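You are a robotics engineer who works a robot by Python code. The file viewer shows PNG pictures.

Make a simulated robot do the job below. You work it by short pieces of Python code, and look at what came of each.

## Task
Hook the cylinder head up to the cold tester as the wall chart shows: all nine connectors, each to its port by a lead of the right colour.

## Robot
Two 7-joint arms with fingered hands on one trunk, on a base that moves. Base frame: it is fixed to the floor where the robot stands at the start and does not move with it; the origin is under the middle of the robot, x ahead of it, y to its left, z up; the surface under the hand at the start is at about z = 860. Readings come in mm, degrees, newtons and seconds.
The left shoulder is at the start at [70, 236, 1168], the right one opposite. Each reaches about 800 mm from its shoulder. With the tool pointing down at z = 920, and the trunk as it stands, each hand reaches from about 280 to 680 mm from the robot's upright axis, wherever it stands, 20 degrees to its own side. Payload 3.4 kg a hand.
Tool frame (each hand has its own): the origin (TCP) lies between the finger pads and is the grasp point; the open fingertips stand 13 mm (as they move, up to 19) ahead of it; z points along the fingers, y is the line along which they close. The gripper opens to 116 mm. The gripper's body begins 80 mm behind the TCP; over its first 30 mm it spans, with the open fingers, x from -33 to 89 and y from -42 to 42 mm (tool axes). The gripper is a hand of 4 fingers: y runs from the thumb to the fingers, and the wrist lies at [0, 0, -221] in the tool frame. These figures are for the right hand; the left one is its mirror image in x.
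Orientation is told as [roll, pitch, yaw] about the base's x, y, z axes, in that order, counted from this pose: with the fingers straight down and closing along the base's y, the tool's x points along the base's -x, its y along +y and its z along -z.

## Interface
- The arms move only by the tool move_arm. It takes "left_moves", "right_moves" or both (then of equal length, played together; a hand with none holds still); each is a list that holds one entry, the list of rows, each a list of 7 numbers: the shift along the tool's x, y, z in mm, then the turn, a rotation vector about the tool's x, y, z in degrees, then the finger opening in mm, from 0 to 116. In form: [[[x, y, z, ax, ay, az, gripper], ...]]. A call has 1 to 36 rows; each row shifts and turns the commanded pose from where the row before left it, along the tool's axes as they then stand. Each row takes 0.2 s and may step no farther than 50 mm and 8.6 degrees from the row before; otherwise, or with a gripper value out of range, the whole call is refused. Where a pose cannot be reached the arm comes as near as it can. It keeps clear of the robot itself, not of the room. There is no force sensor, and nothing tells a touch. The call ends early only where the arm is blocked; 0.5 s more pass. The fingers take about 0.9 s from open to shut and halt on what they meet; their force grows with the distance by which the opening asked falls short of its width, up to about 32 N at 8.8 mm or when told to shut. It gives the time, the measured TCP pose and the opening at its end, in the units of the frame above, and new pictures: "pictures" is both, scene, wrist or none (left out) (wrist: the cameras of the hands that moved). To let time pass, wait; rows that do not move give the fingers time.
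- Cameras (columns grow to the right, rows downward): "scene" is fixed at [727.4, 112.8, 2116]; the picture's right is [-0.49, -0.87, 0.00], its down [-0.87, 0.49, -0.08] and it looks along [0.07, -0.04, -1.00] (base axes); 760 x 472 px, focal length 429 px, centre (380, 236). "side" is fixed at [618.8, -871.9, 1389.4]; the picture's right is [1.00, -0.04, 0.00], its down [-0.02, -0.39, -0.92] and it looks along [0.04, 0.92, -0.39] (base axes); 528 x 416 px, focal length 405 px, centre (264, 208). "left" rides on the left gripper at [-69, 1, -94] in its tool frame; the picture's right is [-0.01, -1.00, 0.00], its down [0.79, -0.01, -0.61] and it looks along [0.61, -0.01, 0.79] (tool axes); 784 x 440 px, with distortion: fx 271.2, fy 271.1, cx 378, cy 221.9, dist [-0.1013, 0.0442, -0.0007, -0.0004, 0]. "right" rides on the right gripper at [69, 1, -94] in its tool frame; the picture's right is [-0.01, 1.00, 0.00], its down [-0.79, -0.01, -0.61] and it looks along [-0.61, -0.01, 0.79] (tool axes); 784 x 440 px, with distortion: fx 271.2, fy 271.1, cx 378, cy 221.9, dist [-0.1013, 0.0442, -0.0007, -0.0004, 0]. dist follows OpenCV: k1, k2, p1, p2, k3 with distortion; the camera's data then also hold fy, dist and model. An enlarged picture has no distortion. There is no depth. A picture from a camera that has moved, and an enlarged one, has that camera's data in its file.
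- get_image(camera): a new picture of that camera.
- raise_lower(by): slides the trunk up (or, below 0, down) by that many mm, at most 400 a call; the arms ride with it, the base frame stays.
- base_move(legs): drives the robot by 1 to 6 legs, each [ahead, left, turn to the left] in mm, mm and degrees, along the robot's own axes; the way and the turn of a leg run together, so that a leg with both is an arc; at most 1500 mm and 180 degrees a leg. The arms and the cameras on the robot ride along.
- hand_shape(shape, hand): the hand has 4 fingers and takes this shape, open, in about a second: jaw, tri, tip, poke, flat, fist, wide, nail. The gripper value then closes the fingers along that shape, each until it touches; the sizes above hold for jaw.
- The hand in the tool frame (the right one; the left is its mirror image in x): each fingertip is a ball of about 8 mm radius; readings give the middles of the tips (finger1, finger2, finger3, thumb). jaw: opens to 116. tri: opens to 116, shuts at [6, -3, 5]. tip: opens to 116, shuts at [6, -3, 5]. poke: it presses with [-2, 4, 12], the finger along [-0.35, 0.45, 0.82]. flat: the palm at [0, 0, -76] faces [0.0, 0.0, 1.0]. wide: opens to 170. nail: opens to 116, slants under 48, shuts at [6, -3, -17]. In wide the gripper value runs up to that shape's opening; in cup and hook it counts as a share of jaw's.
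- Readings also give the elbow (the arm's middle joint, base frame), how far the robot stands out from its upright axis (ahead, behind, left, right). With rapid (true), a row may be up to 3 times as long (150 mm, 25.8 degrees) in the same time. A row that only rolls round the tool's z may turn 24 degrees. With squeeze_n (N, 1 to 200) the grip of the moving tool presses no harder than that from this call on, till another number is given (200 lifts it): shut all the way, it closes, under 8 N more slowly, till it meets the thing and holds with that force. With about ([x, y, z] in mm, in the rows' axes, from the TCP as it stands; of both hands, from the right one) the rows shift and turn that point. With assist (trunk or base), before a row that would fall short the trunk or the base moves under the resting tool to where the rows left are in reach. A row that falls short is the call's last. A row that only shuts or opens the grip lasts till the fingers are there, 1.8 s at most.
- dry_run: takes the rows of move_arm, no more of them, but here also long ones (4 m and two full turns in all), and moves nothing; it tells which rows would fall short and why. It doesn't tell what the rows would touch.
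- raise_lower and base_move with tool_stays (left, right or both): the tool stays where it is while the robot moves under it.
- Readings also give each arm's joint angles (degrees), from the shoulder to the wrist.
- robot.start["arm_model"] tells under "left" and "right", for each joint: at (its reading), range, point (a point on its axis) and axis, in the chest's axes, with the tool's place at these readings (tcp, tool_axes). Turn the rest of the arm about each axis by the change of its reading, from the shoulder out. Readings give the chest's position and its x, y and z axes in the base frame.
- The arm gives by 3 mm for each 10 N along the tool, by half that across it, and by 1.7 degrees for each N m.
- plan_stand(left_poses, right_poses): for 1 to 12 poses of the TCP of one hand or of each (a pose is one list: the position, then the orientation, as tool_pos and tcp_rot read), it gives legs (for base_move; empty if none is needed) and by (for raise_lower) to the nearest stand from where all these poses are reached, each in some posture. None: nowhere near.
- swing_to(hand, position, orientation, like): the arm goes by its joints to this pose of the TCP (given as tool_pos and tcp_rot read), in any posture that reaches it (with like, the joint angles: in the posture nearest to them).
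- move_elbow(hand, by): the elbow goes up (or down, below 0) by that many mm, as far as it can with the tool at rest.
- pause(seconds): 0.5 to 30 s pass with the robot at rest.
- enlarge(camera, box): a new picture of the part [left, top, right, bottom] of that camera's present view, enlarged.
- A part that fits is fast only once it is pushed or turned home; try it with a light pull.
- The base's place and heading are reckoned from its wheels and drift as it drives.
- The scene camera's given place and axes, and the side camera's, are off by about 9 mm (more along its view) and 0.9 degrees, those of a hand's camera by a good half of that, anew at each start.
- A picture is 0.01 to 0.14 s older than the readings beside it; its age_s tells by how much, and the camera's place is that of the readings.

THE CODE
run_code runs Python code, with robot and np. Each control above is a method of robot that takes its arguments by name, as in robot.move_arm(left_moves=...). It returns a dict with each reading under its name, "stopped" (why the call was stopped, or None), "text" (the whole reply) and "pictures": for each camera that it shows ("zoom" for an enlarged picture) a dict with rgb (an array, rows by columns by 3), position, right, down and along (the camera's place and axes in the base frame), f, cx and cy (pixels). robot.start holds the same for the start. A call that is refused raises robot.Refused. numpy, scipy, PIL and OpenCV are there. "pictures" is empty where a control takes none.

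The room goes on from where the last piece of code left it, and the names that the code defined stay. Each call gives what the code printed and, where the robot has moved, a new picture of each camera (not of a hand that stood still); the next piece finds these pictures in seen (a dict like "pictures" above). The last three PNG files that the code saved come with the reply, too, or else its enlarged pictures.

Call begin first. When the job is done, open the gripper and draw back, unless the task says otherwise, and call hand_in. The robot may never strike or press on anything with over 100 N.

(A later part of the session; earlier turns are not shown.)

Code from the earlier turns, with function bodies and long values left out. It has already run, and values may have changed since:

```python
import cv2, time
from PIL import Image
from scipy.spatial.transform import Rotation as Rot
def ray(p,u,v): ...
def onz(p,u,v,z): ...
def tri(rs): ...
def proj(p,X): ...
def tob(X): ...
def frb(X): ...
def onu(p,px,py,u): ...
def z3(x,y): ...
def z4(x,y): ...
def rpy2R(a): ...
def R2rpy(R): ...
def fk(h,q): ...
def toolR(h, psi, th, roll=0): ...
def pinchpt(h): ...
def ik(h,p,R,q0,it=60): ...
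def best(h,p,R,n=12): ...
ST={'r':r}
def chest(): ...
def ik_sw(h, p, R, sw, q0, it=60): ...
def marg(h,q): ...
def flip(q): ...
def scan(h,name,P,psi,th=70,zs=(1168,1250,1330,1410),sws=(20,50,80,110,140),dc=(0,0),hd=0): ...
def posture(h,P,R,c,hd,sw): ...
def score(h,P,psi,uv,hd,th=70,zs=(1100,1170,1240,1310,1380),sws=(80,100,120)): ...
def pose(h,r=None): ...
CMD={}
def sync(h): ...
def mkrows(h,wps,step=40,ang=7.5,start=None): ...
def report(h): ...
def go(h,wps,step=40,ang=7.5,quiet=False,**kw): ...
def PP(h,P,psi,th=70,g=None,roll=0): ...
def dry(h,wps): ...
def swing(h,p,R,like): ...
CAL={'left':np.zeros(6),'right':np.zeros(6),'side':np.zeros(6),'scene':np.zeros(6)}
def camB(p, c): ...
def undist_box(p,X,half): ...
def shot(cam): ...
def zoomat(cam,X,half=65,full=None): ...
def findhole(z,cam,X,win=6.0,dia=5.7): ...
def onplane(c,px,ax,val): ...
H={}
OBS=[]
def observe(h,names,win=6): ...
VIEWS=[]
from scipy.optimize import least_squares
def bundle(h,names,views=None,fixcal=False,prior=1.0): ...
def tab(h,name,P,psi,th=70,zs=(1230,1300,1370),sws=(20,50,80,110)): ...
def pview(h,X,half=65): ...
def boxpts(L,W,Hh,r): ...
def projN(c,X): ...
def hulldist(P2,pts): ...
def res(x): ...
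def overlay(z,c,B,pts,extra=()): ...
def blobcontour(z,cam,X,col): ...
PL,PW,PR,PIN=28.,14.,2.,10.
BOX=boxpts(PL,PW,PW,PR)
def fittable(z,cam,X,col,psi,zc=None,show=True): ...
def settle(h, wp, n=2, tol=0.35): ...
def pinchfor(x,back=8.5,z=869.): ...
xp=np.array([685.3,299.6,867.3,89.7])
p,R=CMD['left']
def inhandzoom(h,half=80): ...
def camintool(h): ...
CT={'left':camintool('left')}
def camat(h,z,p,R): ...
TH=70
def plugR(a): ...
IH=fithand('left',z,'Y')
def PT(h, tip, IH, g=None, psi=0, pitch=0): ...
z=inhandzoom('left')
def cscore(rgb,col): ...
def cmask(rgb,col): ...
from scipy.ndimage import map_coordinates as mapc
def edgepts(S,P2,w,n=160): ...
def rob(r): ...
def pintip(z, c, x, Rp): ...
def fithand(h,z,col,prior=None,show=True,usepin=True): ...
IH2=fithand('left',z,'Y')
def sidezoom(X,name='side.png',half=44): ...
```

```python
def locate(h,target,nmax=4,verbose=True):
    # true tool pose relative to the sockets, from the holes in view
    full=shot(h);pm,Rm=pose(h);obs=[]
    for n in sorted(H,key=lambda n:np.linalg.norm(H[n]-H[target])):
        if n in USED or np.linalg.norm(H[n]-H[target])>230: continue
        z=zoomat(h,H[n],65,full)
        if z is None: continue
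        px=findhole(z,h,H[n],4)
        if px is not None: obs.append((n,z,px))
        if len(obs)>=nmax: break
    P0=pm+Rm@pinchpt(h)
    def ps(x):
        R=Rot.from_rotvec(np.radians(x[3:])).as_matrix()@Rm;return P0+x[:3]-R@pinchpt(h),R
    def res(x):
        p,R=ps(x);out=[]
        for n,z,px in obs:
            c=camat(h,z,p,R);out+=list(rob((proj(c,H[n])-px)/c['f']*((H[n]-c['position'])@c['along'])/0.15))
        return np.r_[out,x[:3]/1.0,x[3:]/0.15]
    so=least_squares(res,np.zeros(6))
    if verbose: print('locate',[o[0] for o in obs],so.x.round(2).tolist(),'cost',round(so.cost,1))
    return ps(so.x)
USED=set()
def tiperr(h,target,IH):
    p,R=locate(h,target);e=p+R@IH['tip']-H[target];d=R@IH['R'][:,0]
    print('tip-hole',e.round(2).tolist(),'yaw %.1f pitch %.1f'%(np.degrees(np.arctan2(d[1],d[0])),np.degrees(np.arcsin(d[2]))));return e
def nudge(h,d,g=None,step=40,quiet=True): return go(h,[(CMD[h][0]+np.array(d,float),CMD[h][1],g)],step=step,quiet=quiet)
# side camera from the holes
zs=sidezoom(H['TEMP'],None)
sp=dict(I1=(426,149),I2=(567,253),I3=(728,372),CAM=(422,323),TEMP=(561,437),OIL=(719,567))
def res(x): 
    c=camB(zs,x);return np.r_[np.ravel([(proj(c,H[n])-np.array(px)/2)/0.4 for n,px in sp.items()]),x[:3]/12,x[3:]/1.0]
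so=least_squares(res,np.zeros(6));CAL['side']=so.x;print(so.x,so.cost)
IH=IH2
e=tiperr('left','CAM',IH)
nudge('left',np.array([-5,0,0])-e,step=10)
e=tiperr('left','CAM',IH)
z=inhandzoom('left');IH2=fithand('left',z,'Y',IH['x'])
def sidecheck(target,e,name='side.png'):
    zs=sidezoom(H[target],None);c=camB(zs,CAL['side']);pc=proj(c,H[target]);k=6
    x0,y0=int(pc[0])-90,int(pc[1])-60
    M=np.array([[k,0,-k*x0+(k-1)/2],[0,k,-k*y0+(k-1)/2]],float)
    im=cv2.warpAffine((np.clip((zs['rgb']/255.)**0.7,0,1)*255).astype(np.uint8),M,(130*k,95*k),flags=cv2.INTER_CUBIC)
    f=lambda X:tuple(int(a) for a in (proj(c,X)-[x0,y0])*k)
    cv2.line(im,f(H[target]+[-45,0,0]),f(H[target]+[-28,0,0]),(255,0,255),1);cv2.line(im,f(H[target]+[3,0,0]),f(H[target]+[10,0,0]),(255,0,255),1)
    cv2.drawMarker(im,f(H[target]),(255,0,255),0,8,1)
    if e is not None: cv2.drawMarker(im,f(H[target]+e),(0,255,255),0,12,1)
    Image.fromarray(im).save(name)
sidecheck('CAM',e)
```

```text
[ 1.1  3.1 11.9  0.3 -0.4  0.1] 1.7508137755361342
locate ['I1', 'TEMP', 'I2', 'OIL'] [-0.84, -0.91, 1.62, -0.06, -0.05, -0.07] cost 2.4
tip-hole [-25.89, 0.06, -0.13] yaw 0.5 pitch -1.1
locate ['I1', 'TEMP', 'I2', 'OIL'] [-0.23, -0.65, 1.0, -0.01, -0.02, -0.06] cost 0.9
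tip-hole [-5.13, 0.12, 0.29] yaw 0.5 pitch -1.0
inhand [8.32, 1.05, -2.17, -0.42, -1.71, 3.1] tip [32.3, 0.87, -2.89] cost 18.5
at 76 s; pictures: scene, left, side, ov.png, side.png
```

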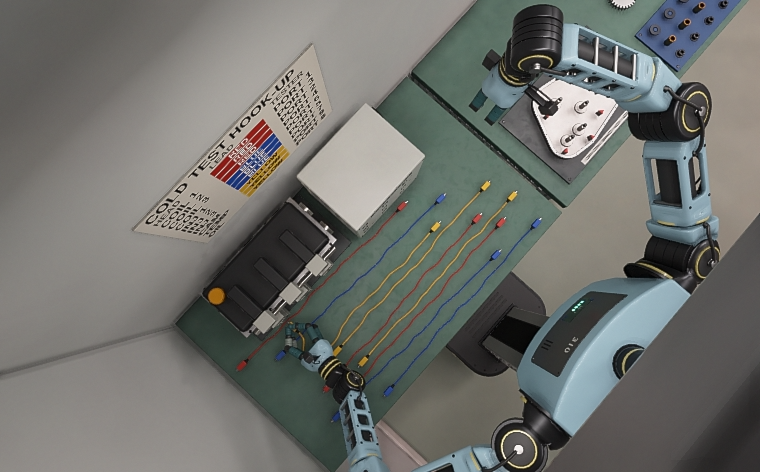

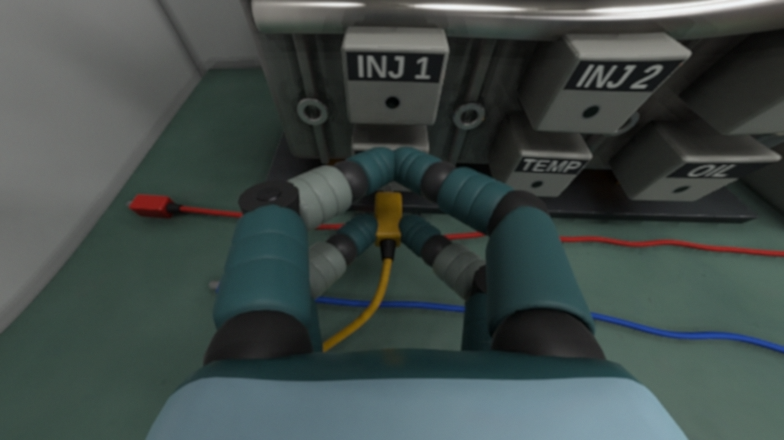

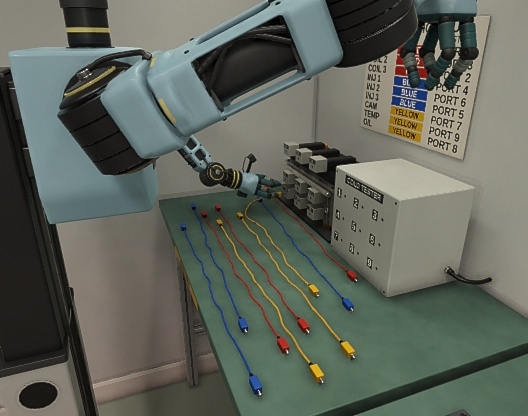

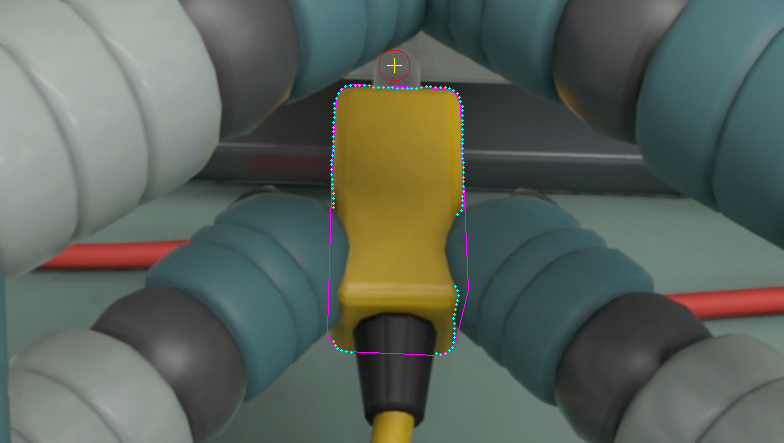

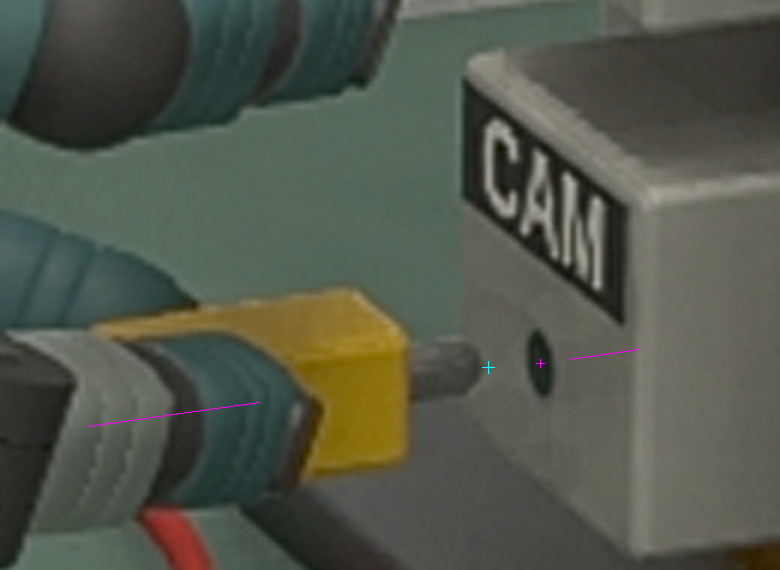

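```python
nudge('left',[3,-0.3,-0.7]);e=tiperr('left','CAM',IH)
for d in [4,3,3,2]:
    nudge('left',[d,0,0]);e=tiperr('left','CAM',IH);print(ST['r']['left_fingertips'])
z=inhandzoom('left');IH2=fithand('left',z,'Y',IH['x'],usepin=False)
sidecheck('CAM',e)
```

```text
locate ['I1', 'TEMP', 'I2', 'OIL'] [-1.24, -0.98, -0.08, 0.0, -0.03, -0.05] cost 1.4
tip-hole [-2.32, -0.36, -0.13] yaw 0.5 pitch -1.1
locate ['I1', 'I2', 'OIL'] [-0.94, 0.21, 0.04, -0.02, 0.0, -0.08] cost 0.6
tip-hole [1.67, -0.07, -0.34] yaw 0.6 pitch -1.1
[[-19.3, 3.7, 1.0], [18.9, 12.0, 3.8], [19.0, -12.3, 4.1], [-18.6, -6.3, -0.2]]
locate ['I1', 'I2', 'OIL'] [-0.89, -0.76, -0.89, 0.0, 0.01, -0.06] cost 1.2
tip-hole [3.3, -0.3, -0.62] yaw 0.6 pitch -1.2
[[-19.3, 3.7, 1.0], [18.9, 12.0, 3.8], [19.0, -12.3, 4.1], [-18.6, -6.3, -0.2]]
locate ['I1', 'I2', 'OIL'] [-0.36, 0.13, -0.03, -0.03, -0.01, 0.05] cost 0.3
tip-hole [5.2, -0.26, -1.01] yaw 0.5 pitch -1.3
[[-19.3, 3.7, 1.0], [18.9, 12.0, 3.8], [19.0, -12.3, 4.1], [-18.6, -6.3, -0.2]]
locate ['I1', 'I2', 'OIL'] [1.25, -0.73, 0.07, 0.03, -0.0, 0.07] cost 1.2
tip-hole [6.06, -0.12, -0.76] yaw 0.5 pitch -1.4
[[-19.3, 3.7, 1.0], [18.9, 12.0, 3.8], [19.0, -12.3, 4.1], [-18.6, -6.3, -0.2]]
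inhand [7.69, 1.02, -2.22, -1.22, -2.69, -0.51] tip [31.66, 0.51, -3.34] cost 11.6
at 87 s; pictures: scene, left, side, ov.png, side.png
```

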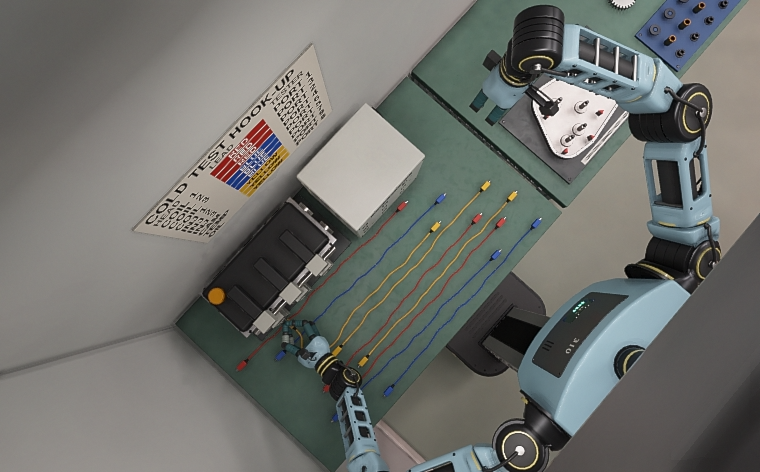

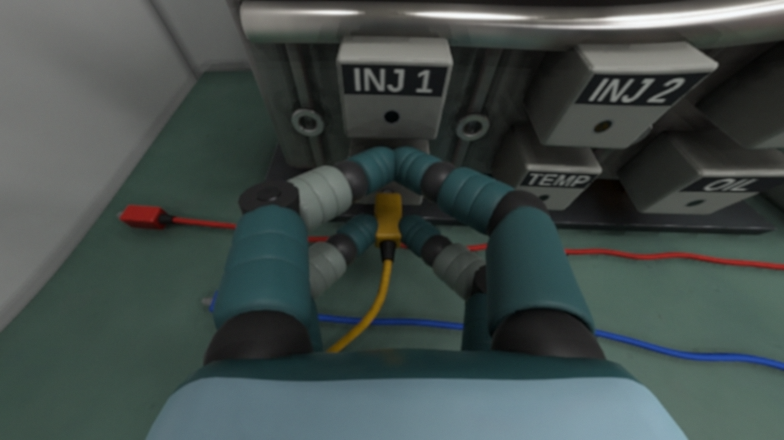

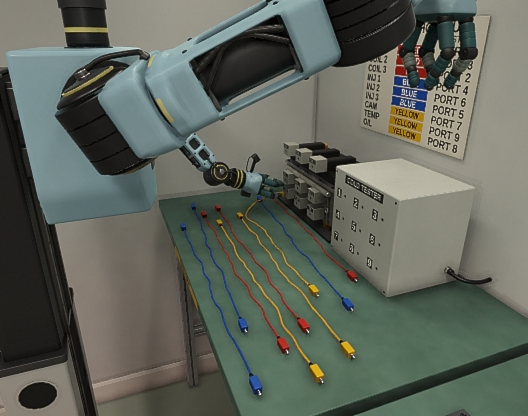

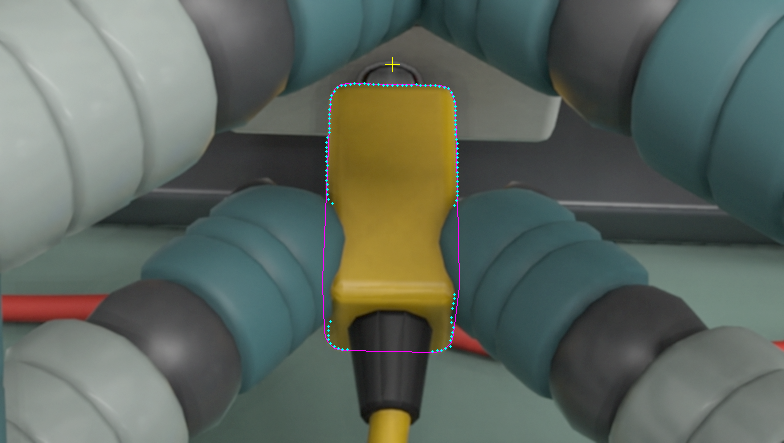

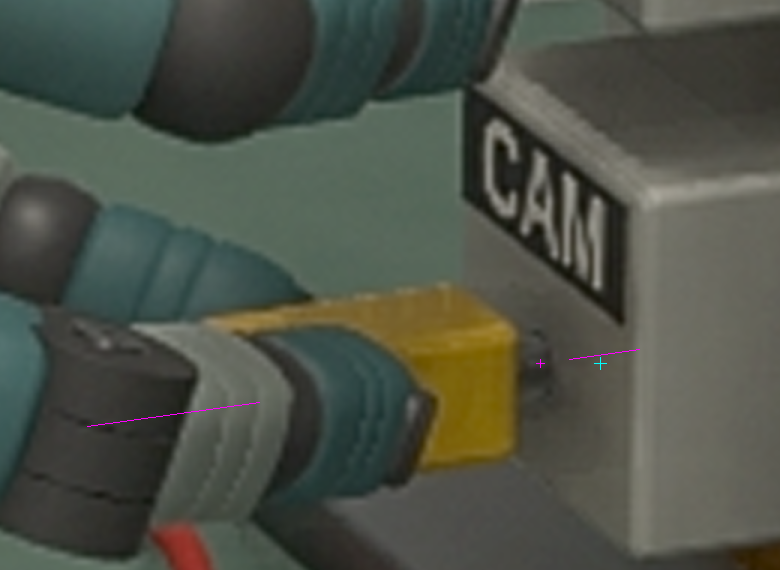

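```python
def depth(h,target,col,IH,show=False):
    p,R=locate(h,target,verbose=False);z=inhandzoom(h)
    I2=fithand(h,z,col,IH['x'],usepin=False,show=show);e=p+R@I2['tip']-H[target];d=R@I2['R'][:,0]
    print('   plug tip-hole',e.round(2).tolist(),'yaw %.1f pitch %.1f'%(np.degrees(np.arctan2(d[1],d[0])),np.degrees(np.arcsin(d[2]))),'lag',(CMD[h][0]-p).round(1))
    return e,I2
for d in [2,2,2]:
    nudge('left',[d,0,0.2]);e,I2=depth('left','CAM','Y',IH,True)
sidecheck('CAM',e)
```

```text
inhand [7.43, 1.07, -2.27, -0.55, -3.85, -0.24] tip [31.37, 0.83, -3.88] cost 10.6
   plug tip-hole [5.66, -0.02, -0.97] yaw 1.0 pitch -3.7 lag [ 6.   0.1 -0.3]
inhand [7.45, 1.08, -2.32, -1.37, -1.98, 0.02] tip [31.43, 0.5, -3.15] cost 9.0
   plug tip-hole [9.15, -0.1, -0.41] yaw 0.3 pitch -2.0 lag [ 4.6 -0.1  0. ]
inhand [7.22, 1.16, -2.52, -2.33, -2.08, -1.28] tip [31.18, 0.18, -3.38] cost 8.6
   plug tip-hole [10.19, -0.54, -0.15] yaw -0.8 pitch -2.0 lag [ 5.3 -0.  -0.2]
at 97 s; pictures: scene, left, side, ov.png, side.png
```

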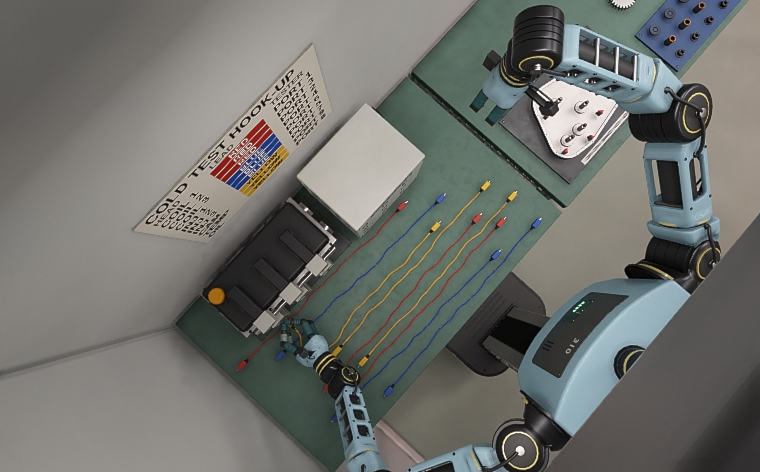

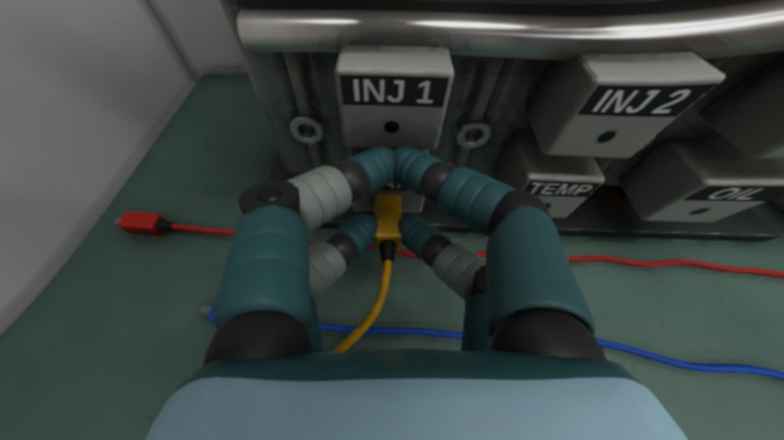

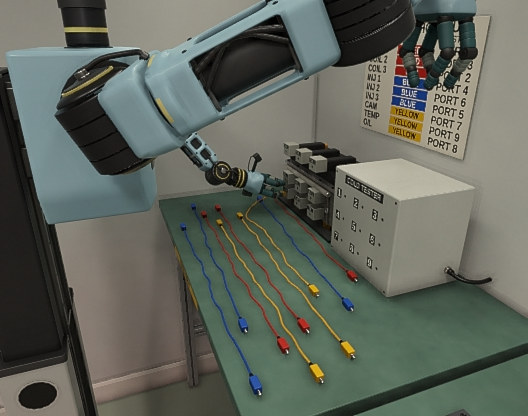

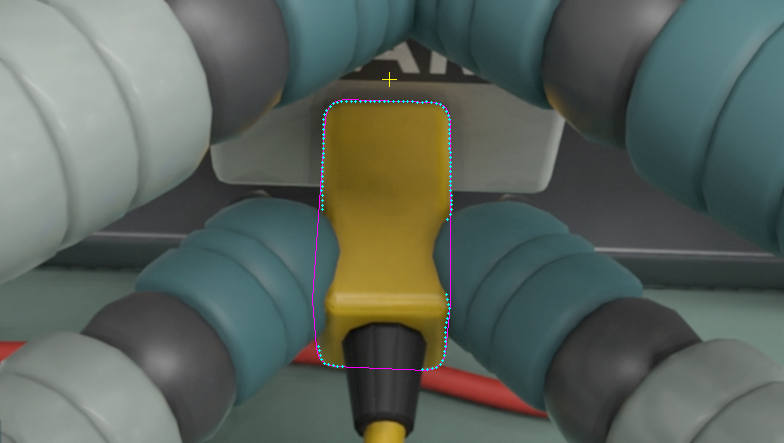

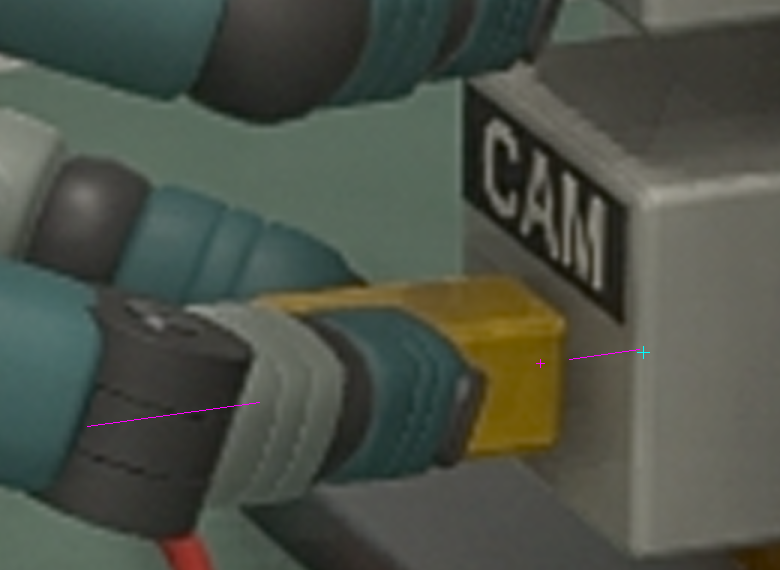

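```python
nudge('left',[1.5,0,0]);e,I2=depth('left','CAM','Y',IH)
nudge('left',[-6.8,0,0]);e,I2=depth('left','CAM','Y',IH)
nudge('left',[-2.0,0,0]);e,I2=depth('left','CAM','Y',IH)
sidecheck('CAM',e)
```

```text
inhand [7.23, 1.14, -2.49, -2.26, -0.91, -1.15] tip [31.21, 0.2, -2.87] cost 8.2
   plug tip-hole [10.42, -0.46, 0.0] yaw -0.7 pitch -0.8 lag [ 6.6 -0.1  0.1]
inhand [7.76, 1.11, -2.31, -0.88, -0.71, 0.17] tip [31.76, 0.74, -2.61] cost 7.1
   plug tip-hole [9.95, 0.07, 0.43] yaw 0.7 pitch -0.2 lag [ 0.9 -0.1  0.2]
inhand [7.93, 1.12, -2.35, -0.68, -1.63, 0.36] tip [31.92, 0.83, -3.03] cost 5.8
   plug tip-hole [10.13, 0.08, 0.27] yaw 0.9 pitch -0.9 lag [-1. -0.  0.]
at 105 s; pictures: scene, side, side.png
```

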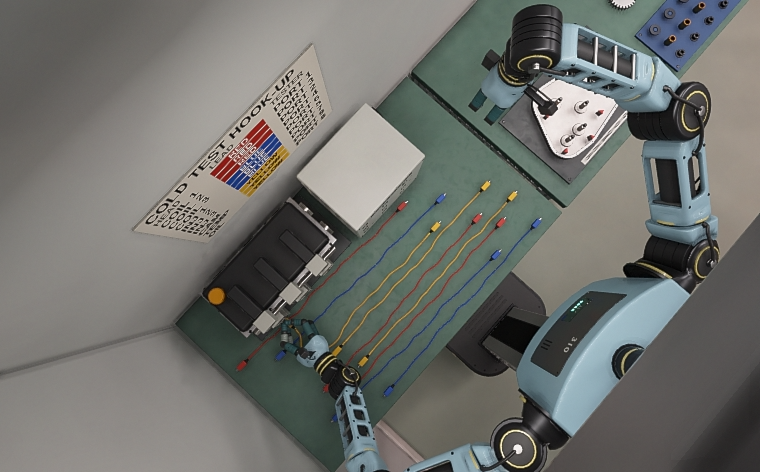

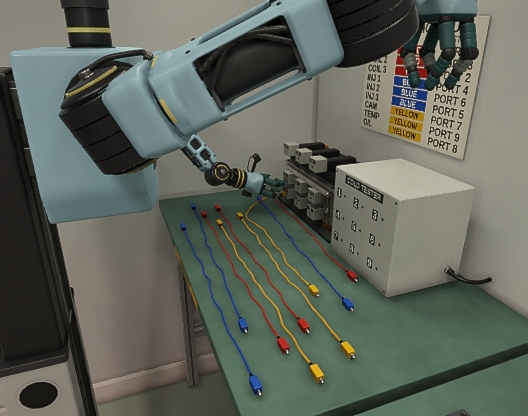

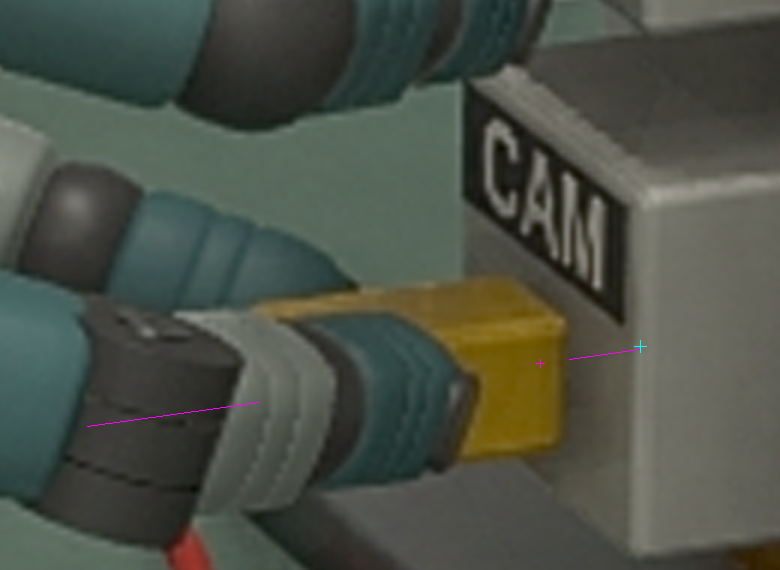

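```python
def release(h):
    nudge(h,[0,0,0],26);p,R=CMD[h]
    go(h,[(p+[-8,0,4],R,26),(p+[-25,0,28],R,26),(p+[-55,0,60],R,26)],step=15)
release('left');USED.add('CAM')
zs=sidezoom(H['TEMP'])
```

```text
left pinch [742.9 134.8 976. ] err [-0.6  0.1  0.8] rot [-0.   0.1  0.1] w 25.4 q [  69.   91. -116.  110.  -55.  -33. -129.] elb [ 325.  202. 1285.] zc 1303.7
at 110 s; pictures: scene, left, side, side.png
```

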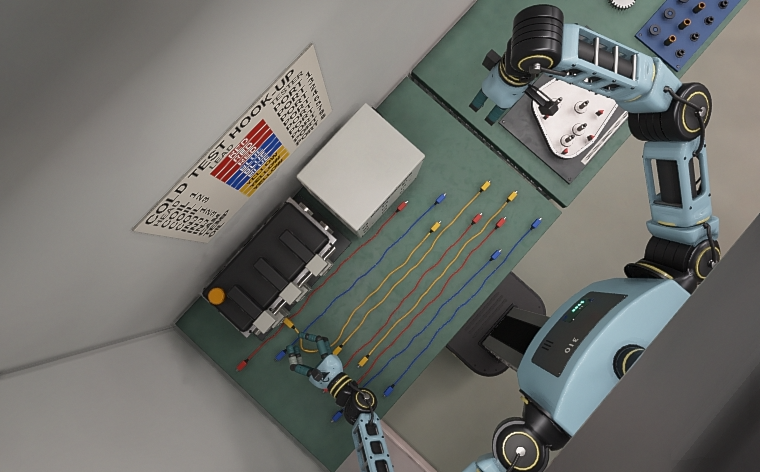

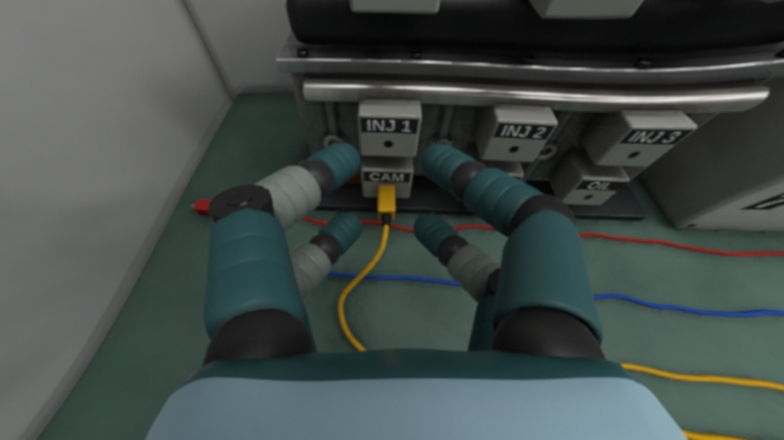

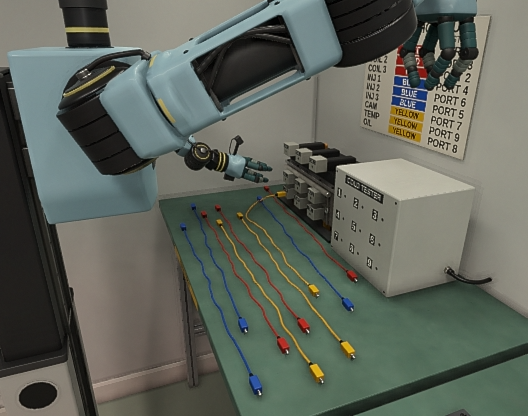

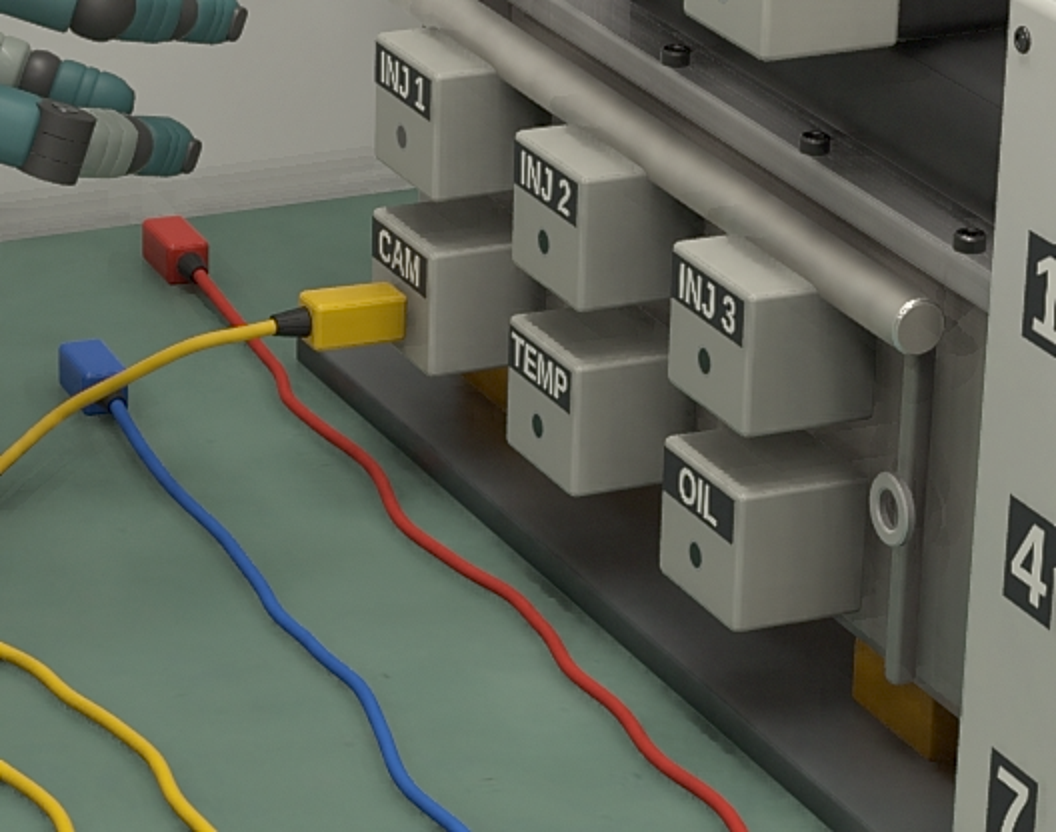

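```python
ZP=866.8
def zoomX(h,X,half=80):
    p,R=CMD[h];full=FULL[h];c=camat(h,full,p,R);b=undist_box(c,np.array(X,float),half)
    return robot.enlarge(camera=h,box=b)['pictures']['zoom']
FULL={'left':shot('left'),'right':shot('right')}
def seeplug(h,x0,col,half=80,show=True,blob=True,free=False):
    x0=np.array(x0,float);z=zoomX(h,x0[:3],half);c=camat(h,z,*CMD[h]);s=c['f']/((x0[:3]-c['position'])@c['along']);S=cscore(z['rgb'],col)
    X0=x0[:3].copy();X0[2]=ZP
    if blob:
        k=int(8*s)|1;core=cv2.morphologyEx((S>0).astype(np.uint8),cv2.MORPH_OPEN,cv2.getStructuringElement(cv2.MORPH_ELLIPSE,(k,k)))
        n,lab,st,cen=cv2.connectedComponentsWithStats(core);i=1+np.argmin(np.linalg.norm(cen[1:]-proj(c,X0),axis=1));X0=onplane(c,cen[i]+0.5,2,ZP)
    bst=None
    for d in ((0,-20,20,-45,45) if blob else (0,)):
        x=np.r_[X0,x0[3]+d,0,0]
        for w,sg_ in [(5,1.5),(3,0.6),(1.2,0.2),(0.7,0.1)]:
            pts=edgepts(S,projN(c,BOX@plugR(x[3:]).T+x[:3]),w*s)
            if len(pts)<15: break
            def res(x): return np.r_[rob((hulldist(projN(c,BOX@plugR(x[3:]).T+x[:3]),pts)/s+0.06)/sg_)*np.sqrt(30/len(pts)),(x[2]-ZP)/(3 if free else 0.1),x[4:]/(8 if free else 0.3)]
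            x=least_squares(res,x).x
        else:
            inl=(np.abs(hulldist(projN(c,BOX@plugR(x[3:]).T+x[:3]),pts)/s)<0.3).sum()
            if bst is None or inl>bst[0]: bst=(inl,x,pts)
    inl,x,pts=bst;Rp=plugR(x[3:])
    if show: Image.fromarray(overlay(z,c,BOX@Rp.T+x[:3],pts,[x[:3]+Rp[:,0]*22])).save('ov.png')
    print('plug',x.round(2).tolist(),'inliers',inl);return x
def hover(h,x,col,zh=905,g=30,pre=[]):
    go(h,pre+[PP(h,pinchfor(np.array(x,float),z=zh),x[3],TH,g)]);return seeplug(h,x,col)
xp=hover('left',[657,112,ZP,90],'Y',915,pre=[PP('left',(690,120,975),45,70)])
```

```text
left pinch [655.4 102.8 916.4] err [-1.5 -0.8  1.4] rot [ 0.2  0.1 -0.1] w 29.2 q [  68.   40. -116.   90.   38. -115. -115.] elb [ 516.   83. 1210.] zc 1303.6 
plug [653.4, 112.18, 866.78, 90.01, -0.03, -0.0] inliers 143
at 113 s; pictures: scene, left, side, ov.png
```

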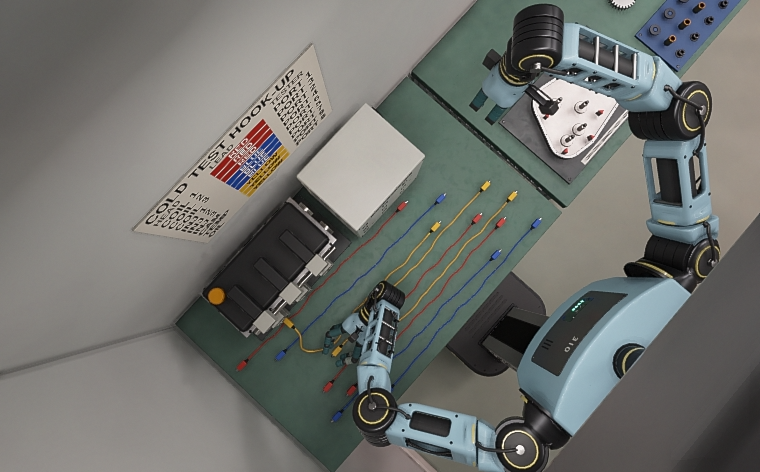

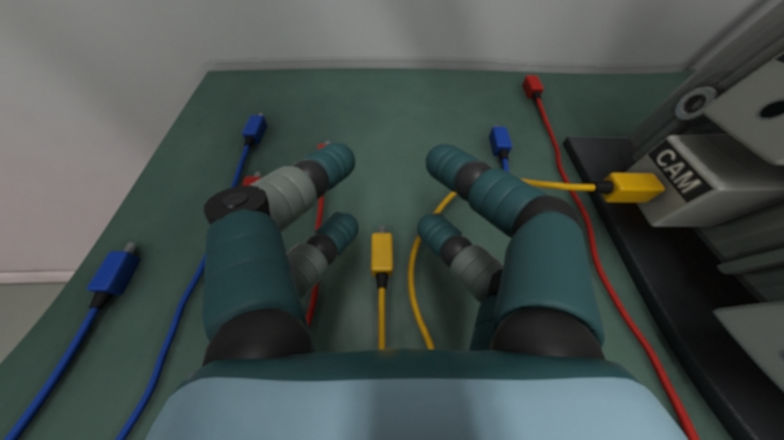

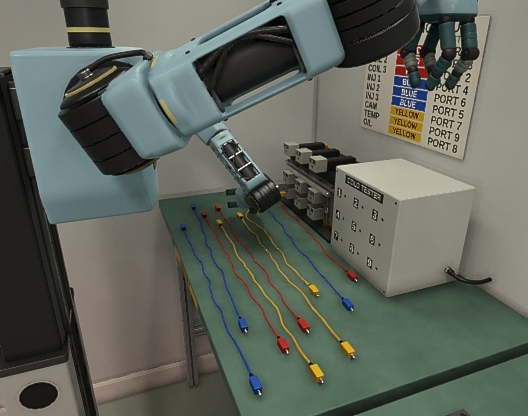

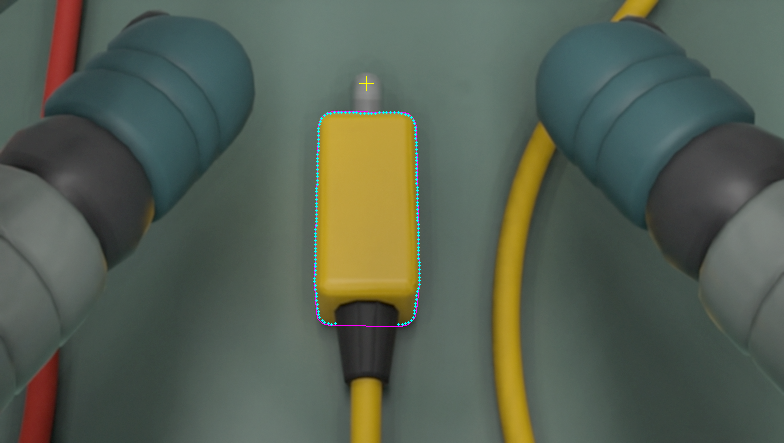

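```python
go('left',[PP('left',pinchfor(xp,4,885),xp[3],TH,22)])
xp=seeplug('left',xp,'Y',blob=False,show=False)
go('left',[PP('left',pinchfor(xp,4,872.3),xp[3],TH,22)])
nudge('left',[0,0,0],12.5);print(ST['r']['left_fingertips'])
nudge('left',[-13,0,0],step=4)
nudge('left',[0,0,0],23)
xp=seeplug('left',xp+[-13,0,0,0,0,0],'Y')
```

```text
left pinch [652.7 108.4 885.7] err [-0.7  0.2  0.7] rot [-0.   0.   0.2] w 19.6 q [  65.   38. -116.   84.   37. -112. -114.] elb [ 512.   74. 1193.] zc 1303.6 
plug [653.55, 111.69, 866.76, 89.81, -0.07, -0.01] inliers 100
left pinch [653.9 108.8 873.6] err [0.4 1.1 1.3] rot [-0.   0.   0.5] w 21.7 q [  63.   37. -116.   81.   37. -110. -114.] elb [ 514.   70. 1183.] zc 1303.6 
[[-18.5, 14.0, 5.0], [19.6, 15.9, 5.0], [18.5, -15.5, 4.3], [-18.7, -13.9, 3.6]]
plug [638.95, 111.54, 866.73, 94.13, -0.09, -0.44] inliers 129
at 118 s; pictures: scene, left, side, ov.png
```

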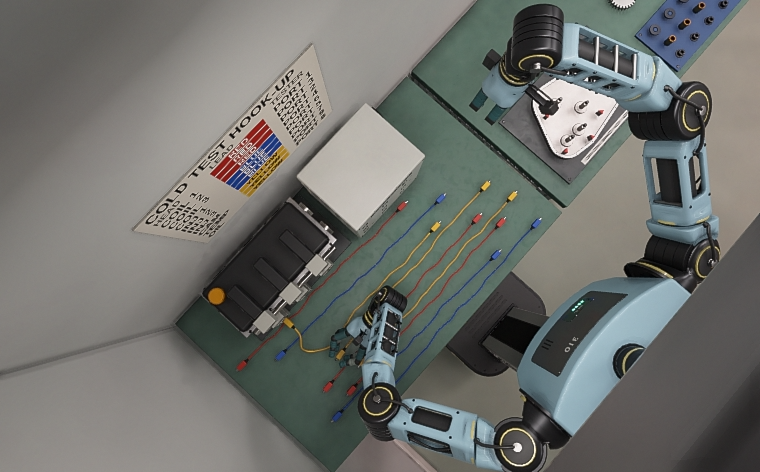

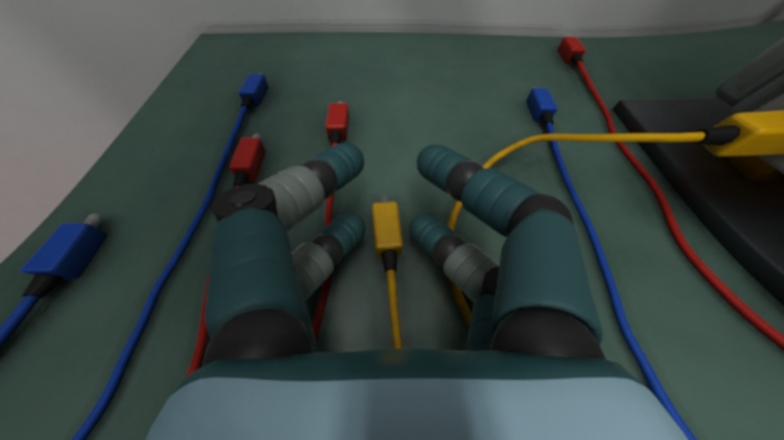

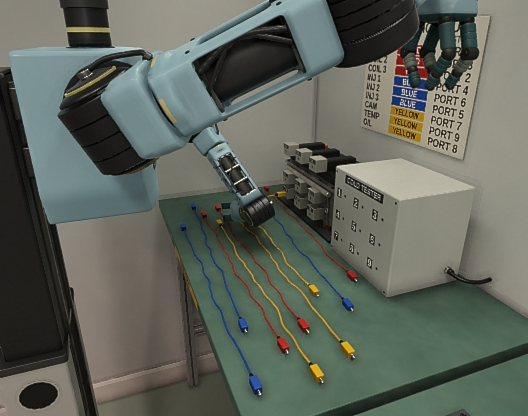

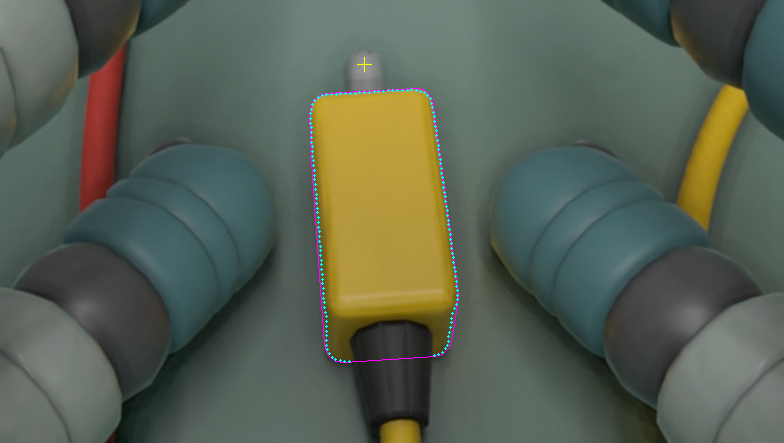

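```python
ZG=868.7
def grab(h,x,col,lift=40,g0=22,back=8.5):
    go(h,[PP(h,pinchfor(x,back,ZG+6),x[3],TH,g0)],quiet=True)
    x=seeplug(h,x,col,blob=False,show=False)
    go(h,[PP(h,pinchfor(x,back,ZG),x[3],TH,g0)])
    nudge(h,[0,0,0],4);print(ST['r'][h+'_fingertips'])
    nudge(h,[0,0,lift],step=10)
    return handfit(h,col)
def inhandzoom(h,half=80):
    p,R=CMD[h];return zoomX(h,p+R@pinchpt(h)+R[:,2]*10,half)
def handfit(h,col,prior=None,**k): return fithand(h,inhandzoom(h),col,prior,**k)
def align(h,target,col,IH,gap=5,show=True):
    IH=handfit(h,col,IH['x'],show=False)
    go(h,[PT(h,H[target]+[-gap-6,0,-0.4],IH)],step=15,quiet=True)
    e=tiperr(h,target,IH);nudge(h,np.array([-gap,0,-0.35])-e)
    IH=handfit(h,col,IH['x'],show=show);e=tiperr(h,target,IH);sidecheck(target,e);report(h);return IH,e
IH=grab('left',xp,'Y')
go('left',[PP('left',(680,90,925),55,70),PP('left',(730,55,925),10,70),PT('left',H['TEMP']+[-30,0,0],IH)],step=20,ang=5)
IH,e=align('left','TEMP','Y',IH)
```

```text
plug [638.2, 111.58, 866.73, 94.85, -0.06, 0.0] inliers 134
left pinch [638.9 103.3 869.8] err [0.1 0.1 1.1] rot [0.1 0.2 0.1] w 23.2 q [  61.   36. -114.   79.   40. -112. -112.] elb [ 514.   65. 1180.] zc 1303.6 
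[[-18.4, 3.1, 0.4], [18.8, 11.6, 4.5], [19.1, -11.2, 4.5], [-19.1, -6.5, 0.9]]
inhand [8.27, 1.32, -2.53, -1.11, -4.95, -1.3] tip [32.17, 0.86, -4.6] cost 13.9
left pinch [759.   45.3 913.3] err [ 0.3  1.2 -0.7] rot [-0.2  0.1 -0.2] w 10.4 q [  66.   68. -126.  104.  -51.  -57. -128.] elb [ 418.  171. 1238.] zc 1302.1 
inhand [8.84, 1.26, -2.26, -1.48, -6.46, -3.79] tip [32.68, 0.64, -4.96] cost 19.5
locate ['I2', 'OIL', 'I3', 'I1'] [-0.2, 0.18, -0.62, -0.04, 0.01, -0.07] cost 1.1
tip-hole [-10.98, 0.61, -0.24] yaw 0.3 pitch 0.1
inhand [10.63, 0.96, -2.24, -3.93, -22.78, -5.31] tip [32.7, -0.55, -11.53] cost 39.0
locate ['I2', 'OIL', 'I3', 'I1'] [0.12, -0.27, 0.25, -0.01, 0.01, -0.02] cost 0.2
tip-hole [-4.53, -1.63, -6.79] yaw -2.1 pitch -16.2
left pinch [782.7  43.9 912.8] err [-0.5  0.4 -0.1] rot [-0.1 -0.1  0.3] w 10.4 q [  66.   64. -124.   99.  -50.  -57. -127.] elb [ 433.  163. 1228.] zc 1302.1
at 134 s; pictures: scene, left, side, ov.png, side.png
```

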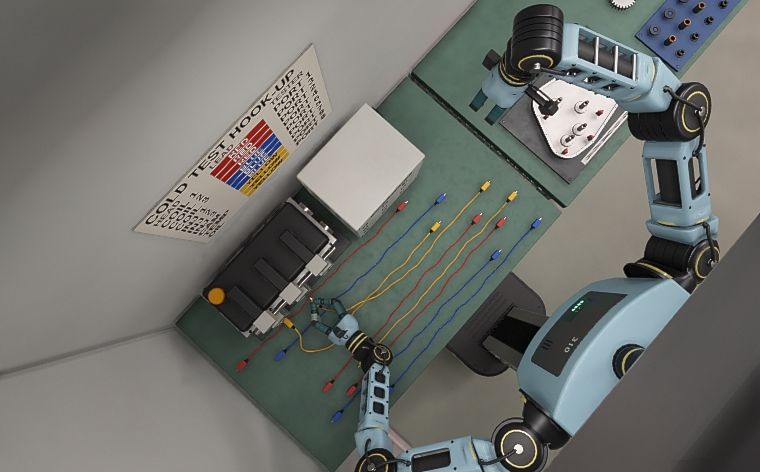

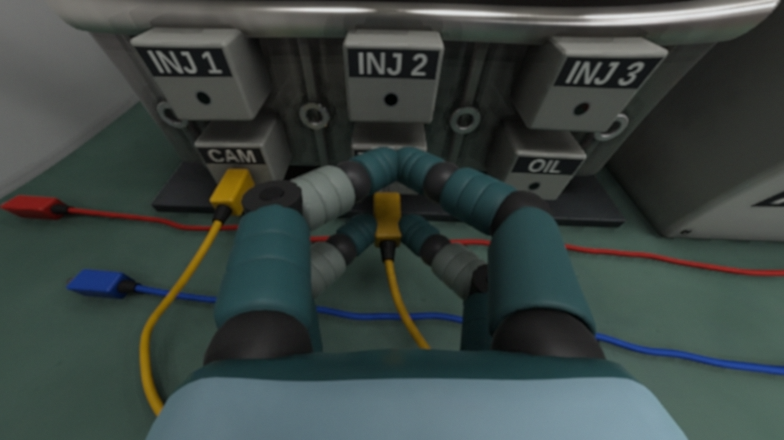

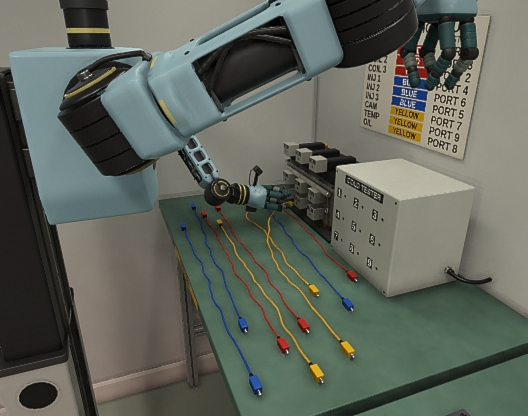

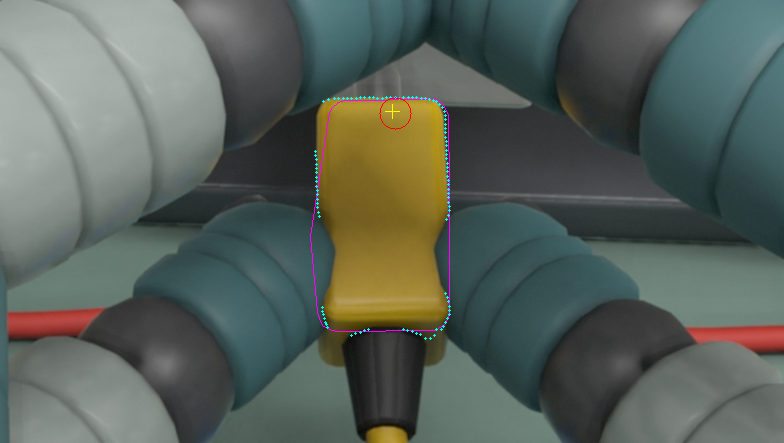

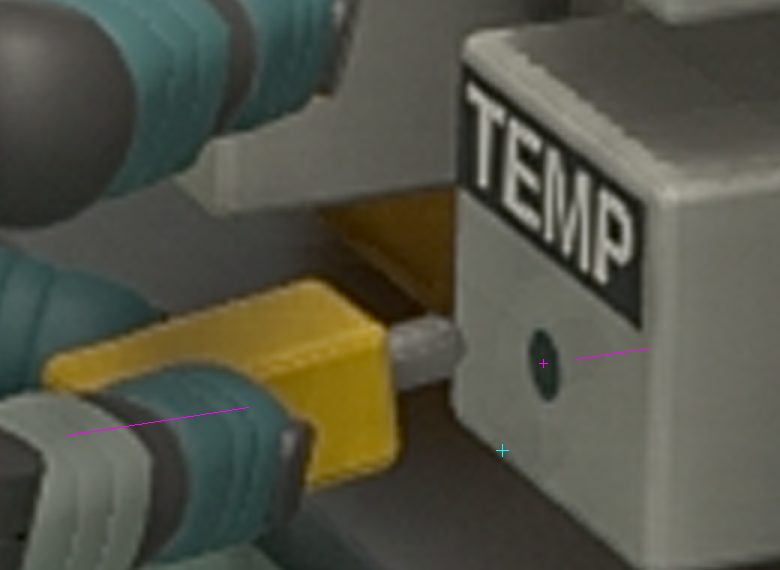

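```python
nudge('left',[-25,0,0],step=12)
z=inhandzoom('left');a=z['rgb']
for y in range(280,380,8): print(y,a[y,330],a[y,438],a[y,318])
Image.fromarray(np.concatenate([(np.clip((a/255.)**0.5,0,1)*255).astype(np.uint8)[:,250:520],np.repeat((cmask(a,'Y')*255).astype(np.uint8)[:,250:520,None],3,2)],1)).resize((1080,886)).save('m.png')
```

```text
280 [43 44 30] [87 68 28] [32 54 55]
288 [76 58 14] [104  79  22] [29 51 52]
296 [89 66  8] [115  88  24] [28 49 50]
304 [107  81  14] [120  90  22] [24 44 45]
312 [87 65  5] [96 71  5] [25 43 44]
320 [50 41  7] [67 53  9] [21 38 39]
328 [45 40 14] [40 38 17] [17 32 32]
336 [40 35 12] [39 37 20] [17 26 25]
344 [40 36 12] [37 36 19] [47 54 44]
352 [47 42 15] [45 43 26] [57 68 57]
360 [50 45 17] [46 46 28] [66 85 76]
368 [69 89 79] [72 92 83] [68 88 79]
376 [66 87 78] [70 90 81] [66 87 78]
at 137 s; pictures: scene, left, side, m.png
```

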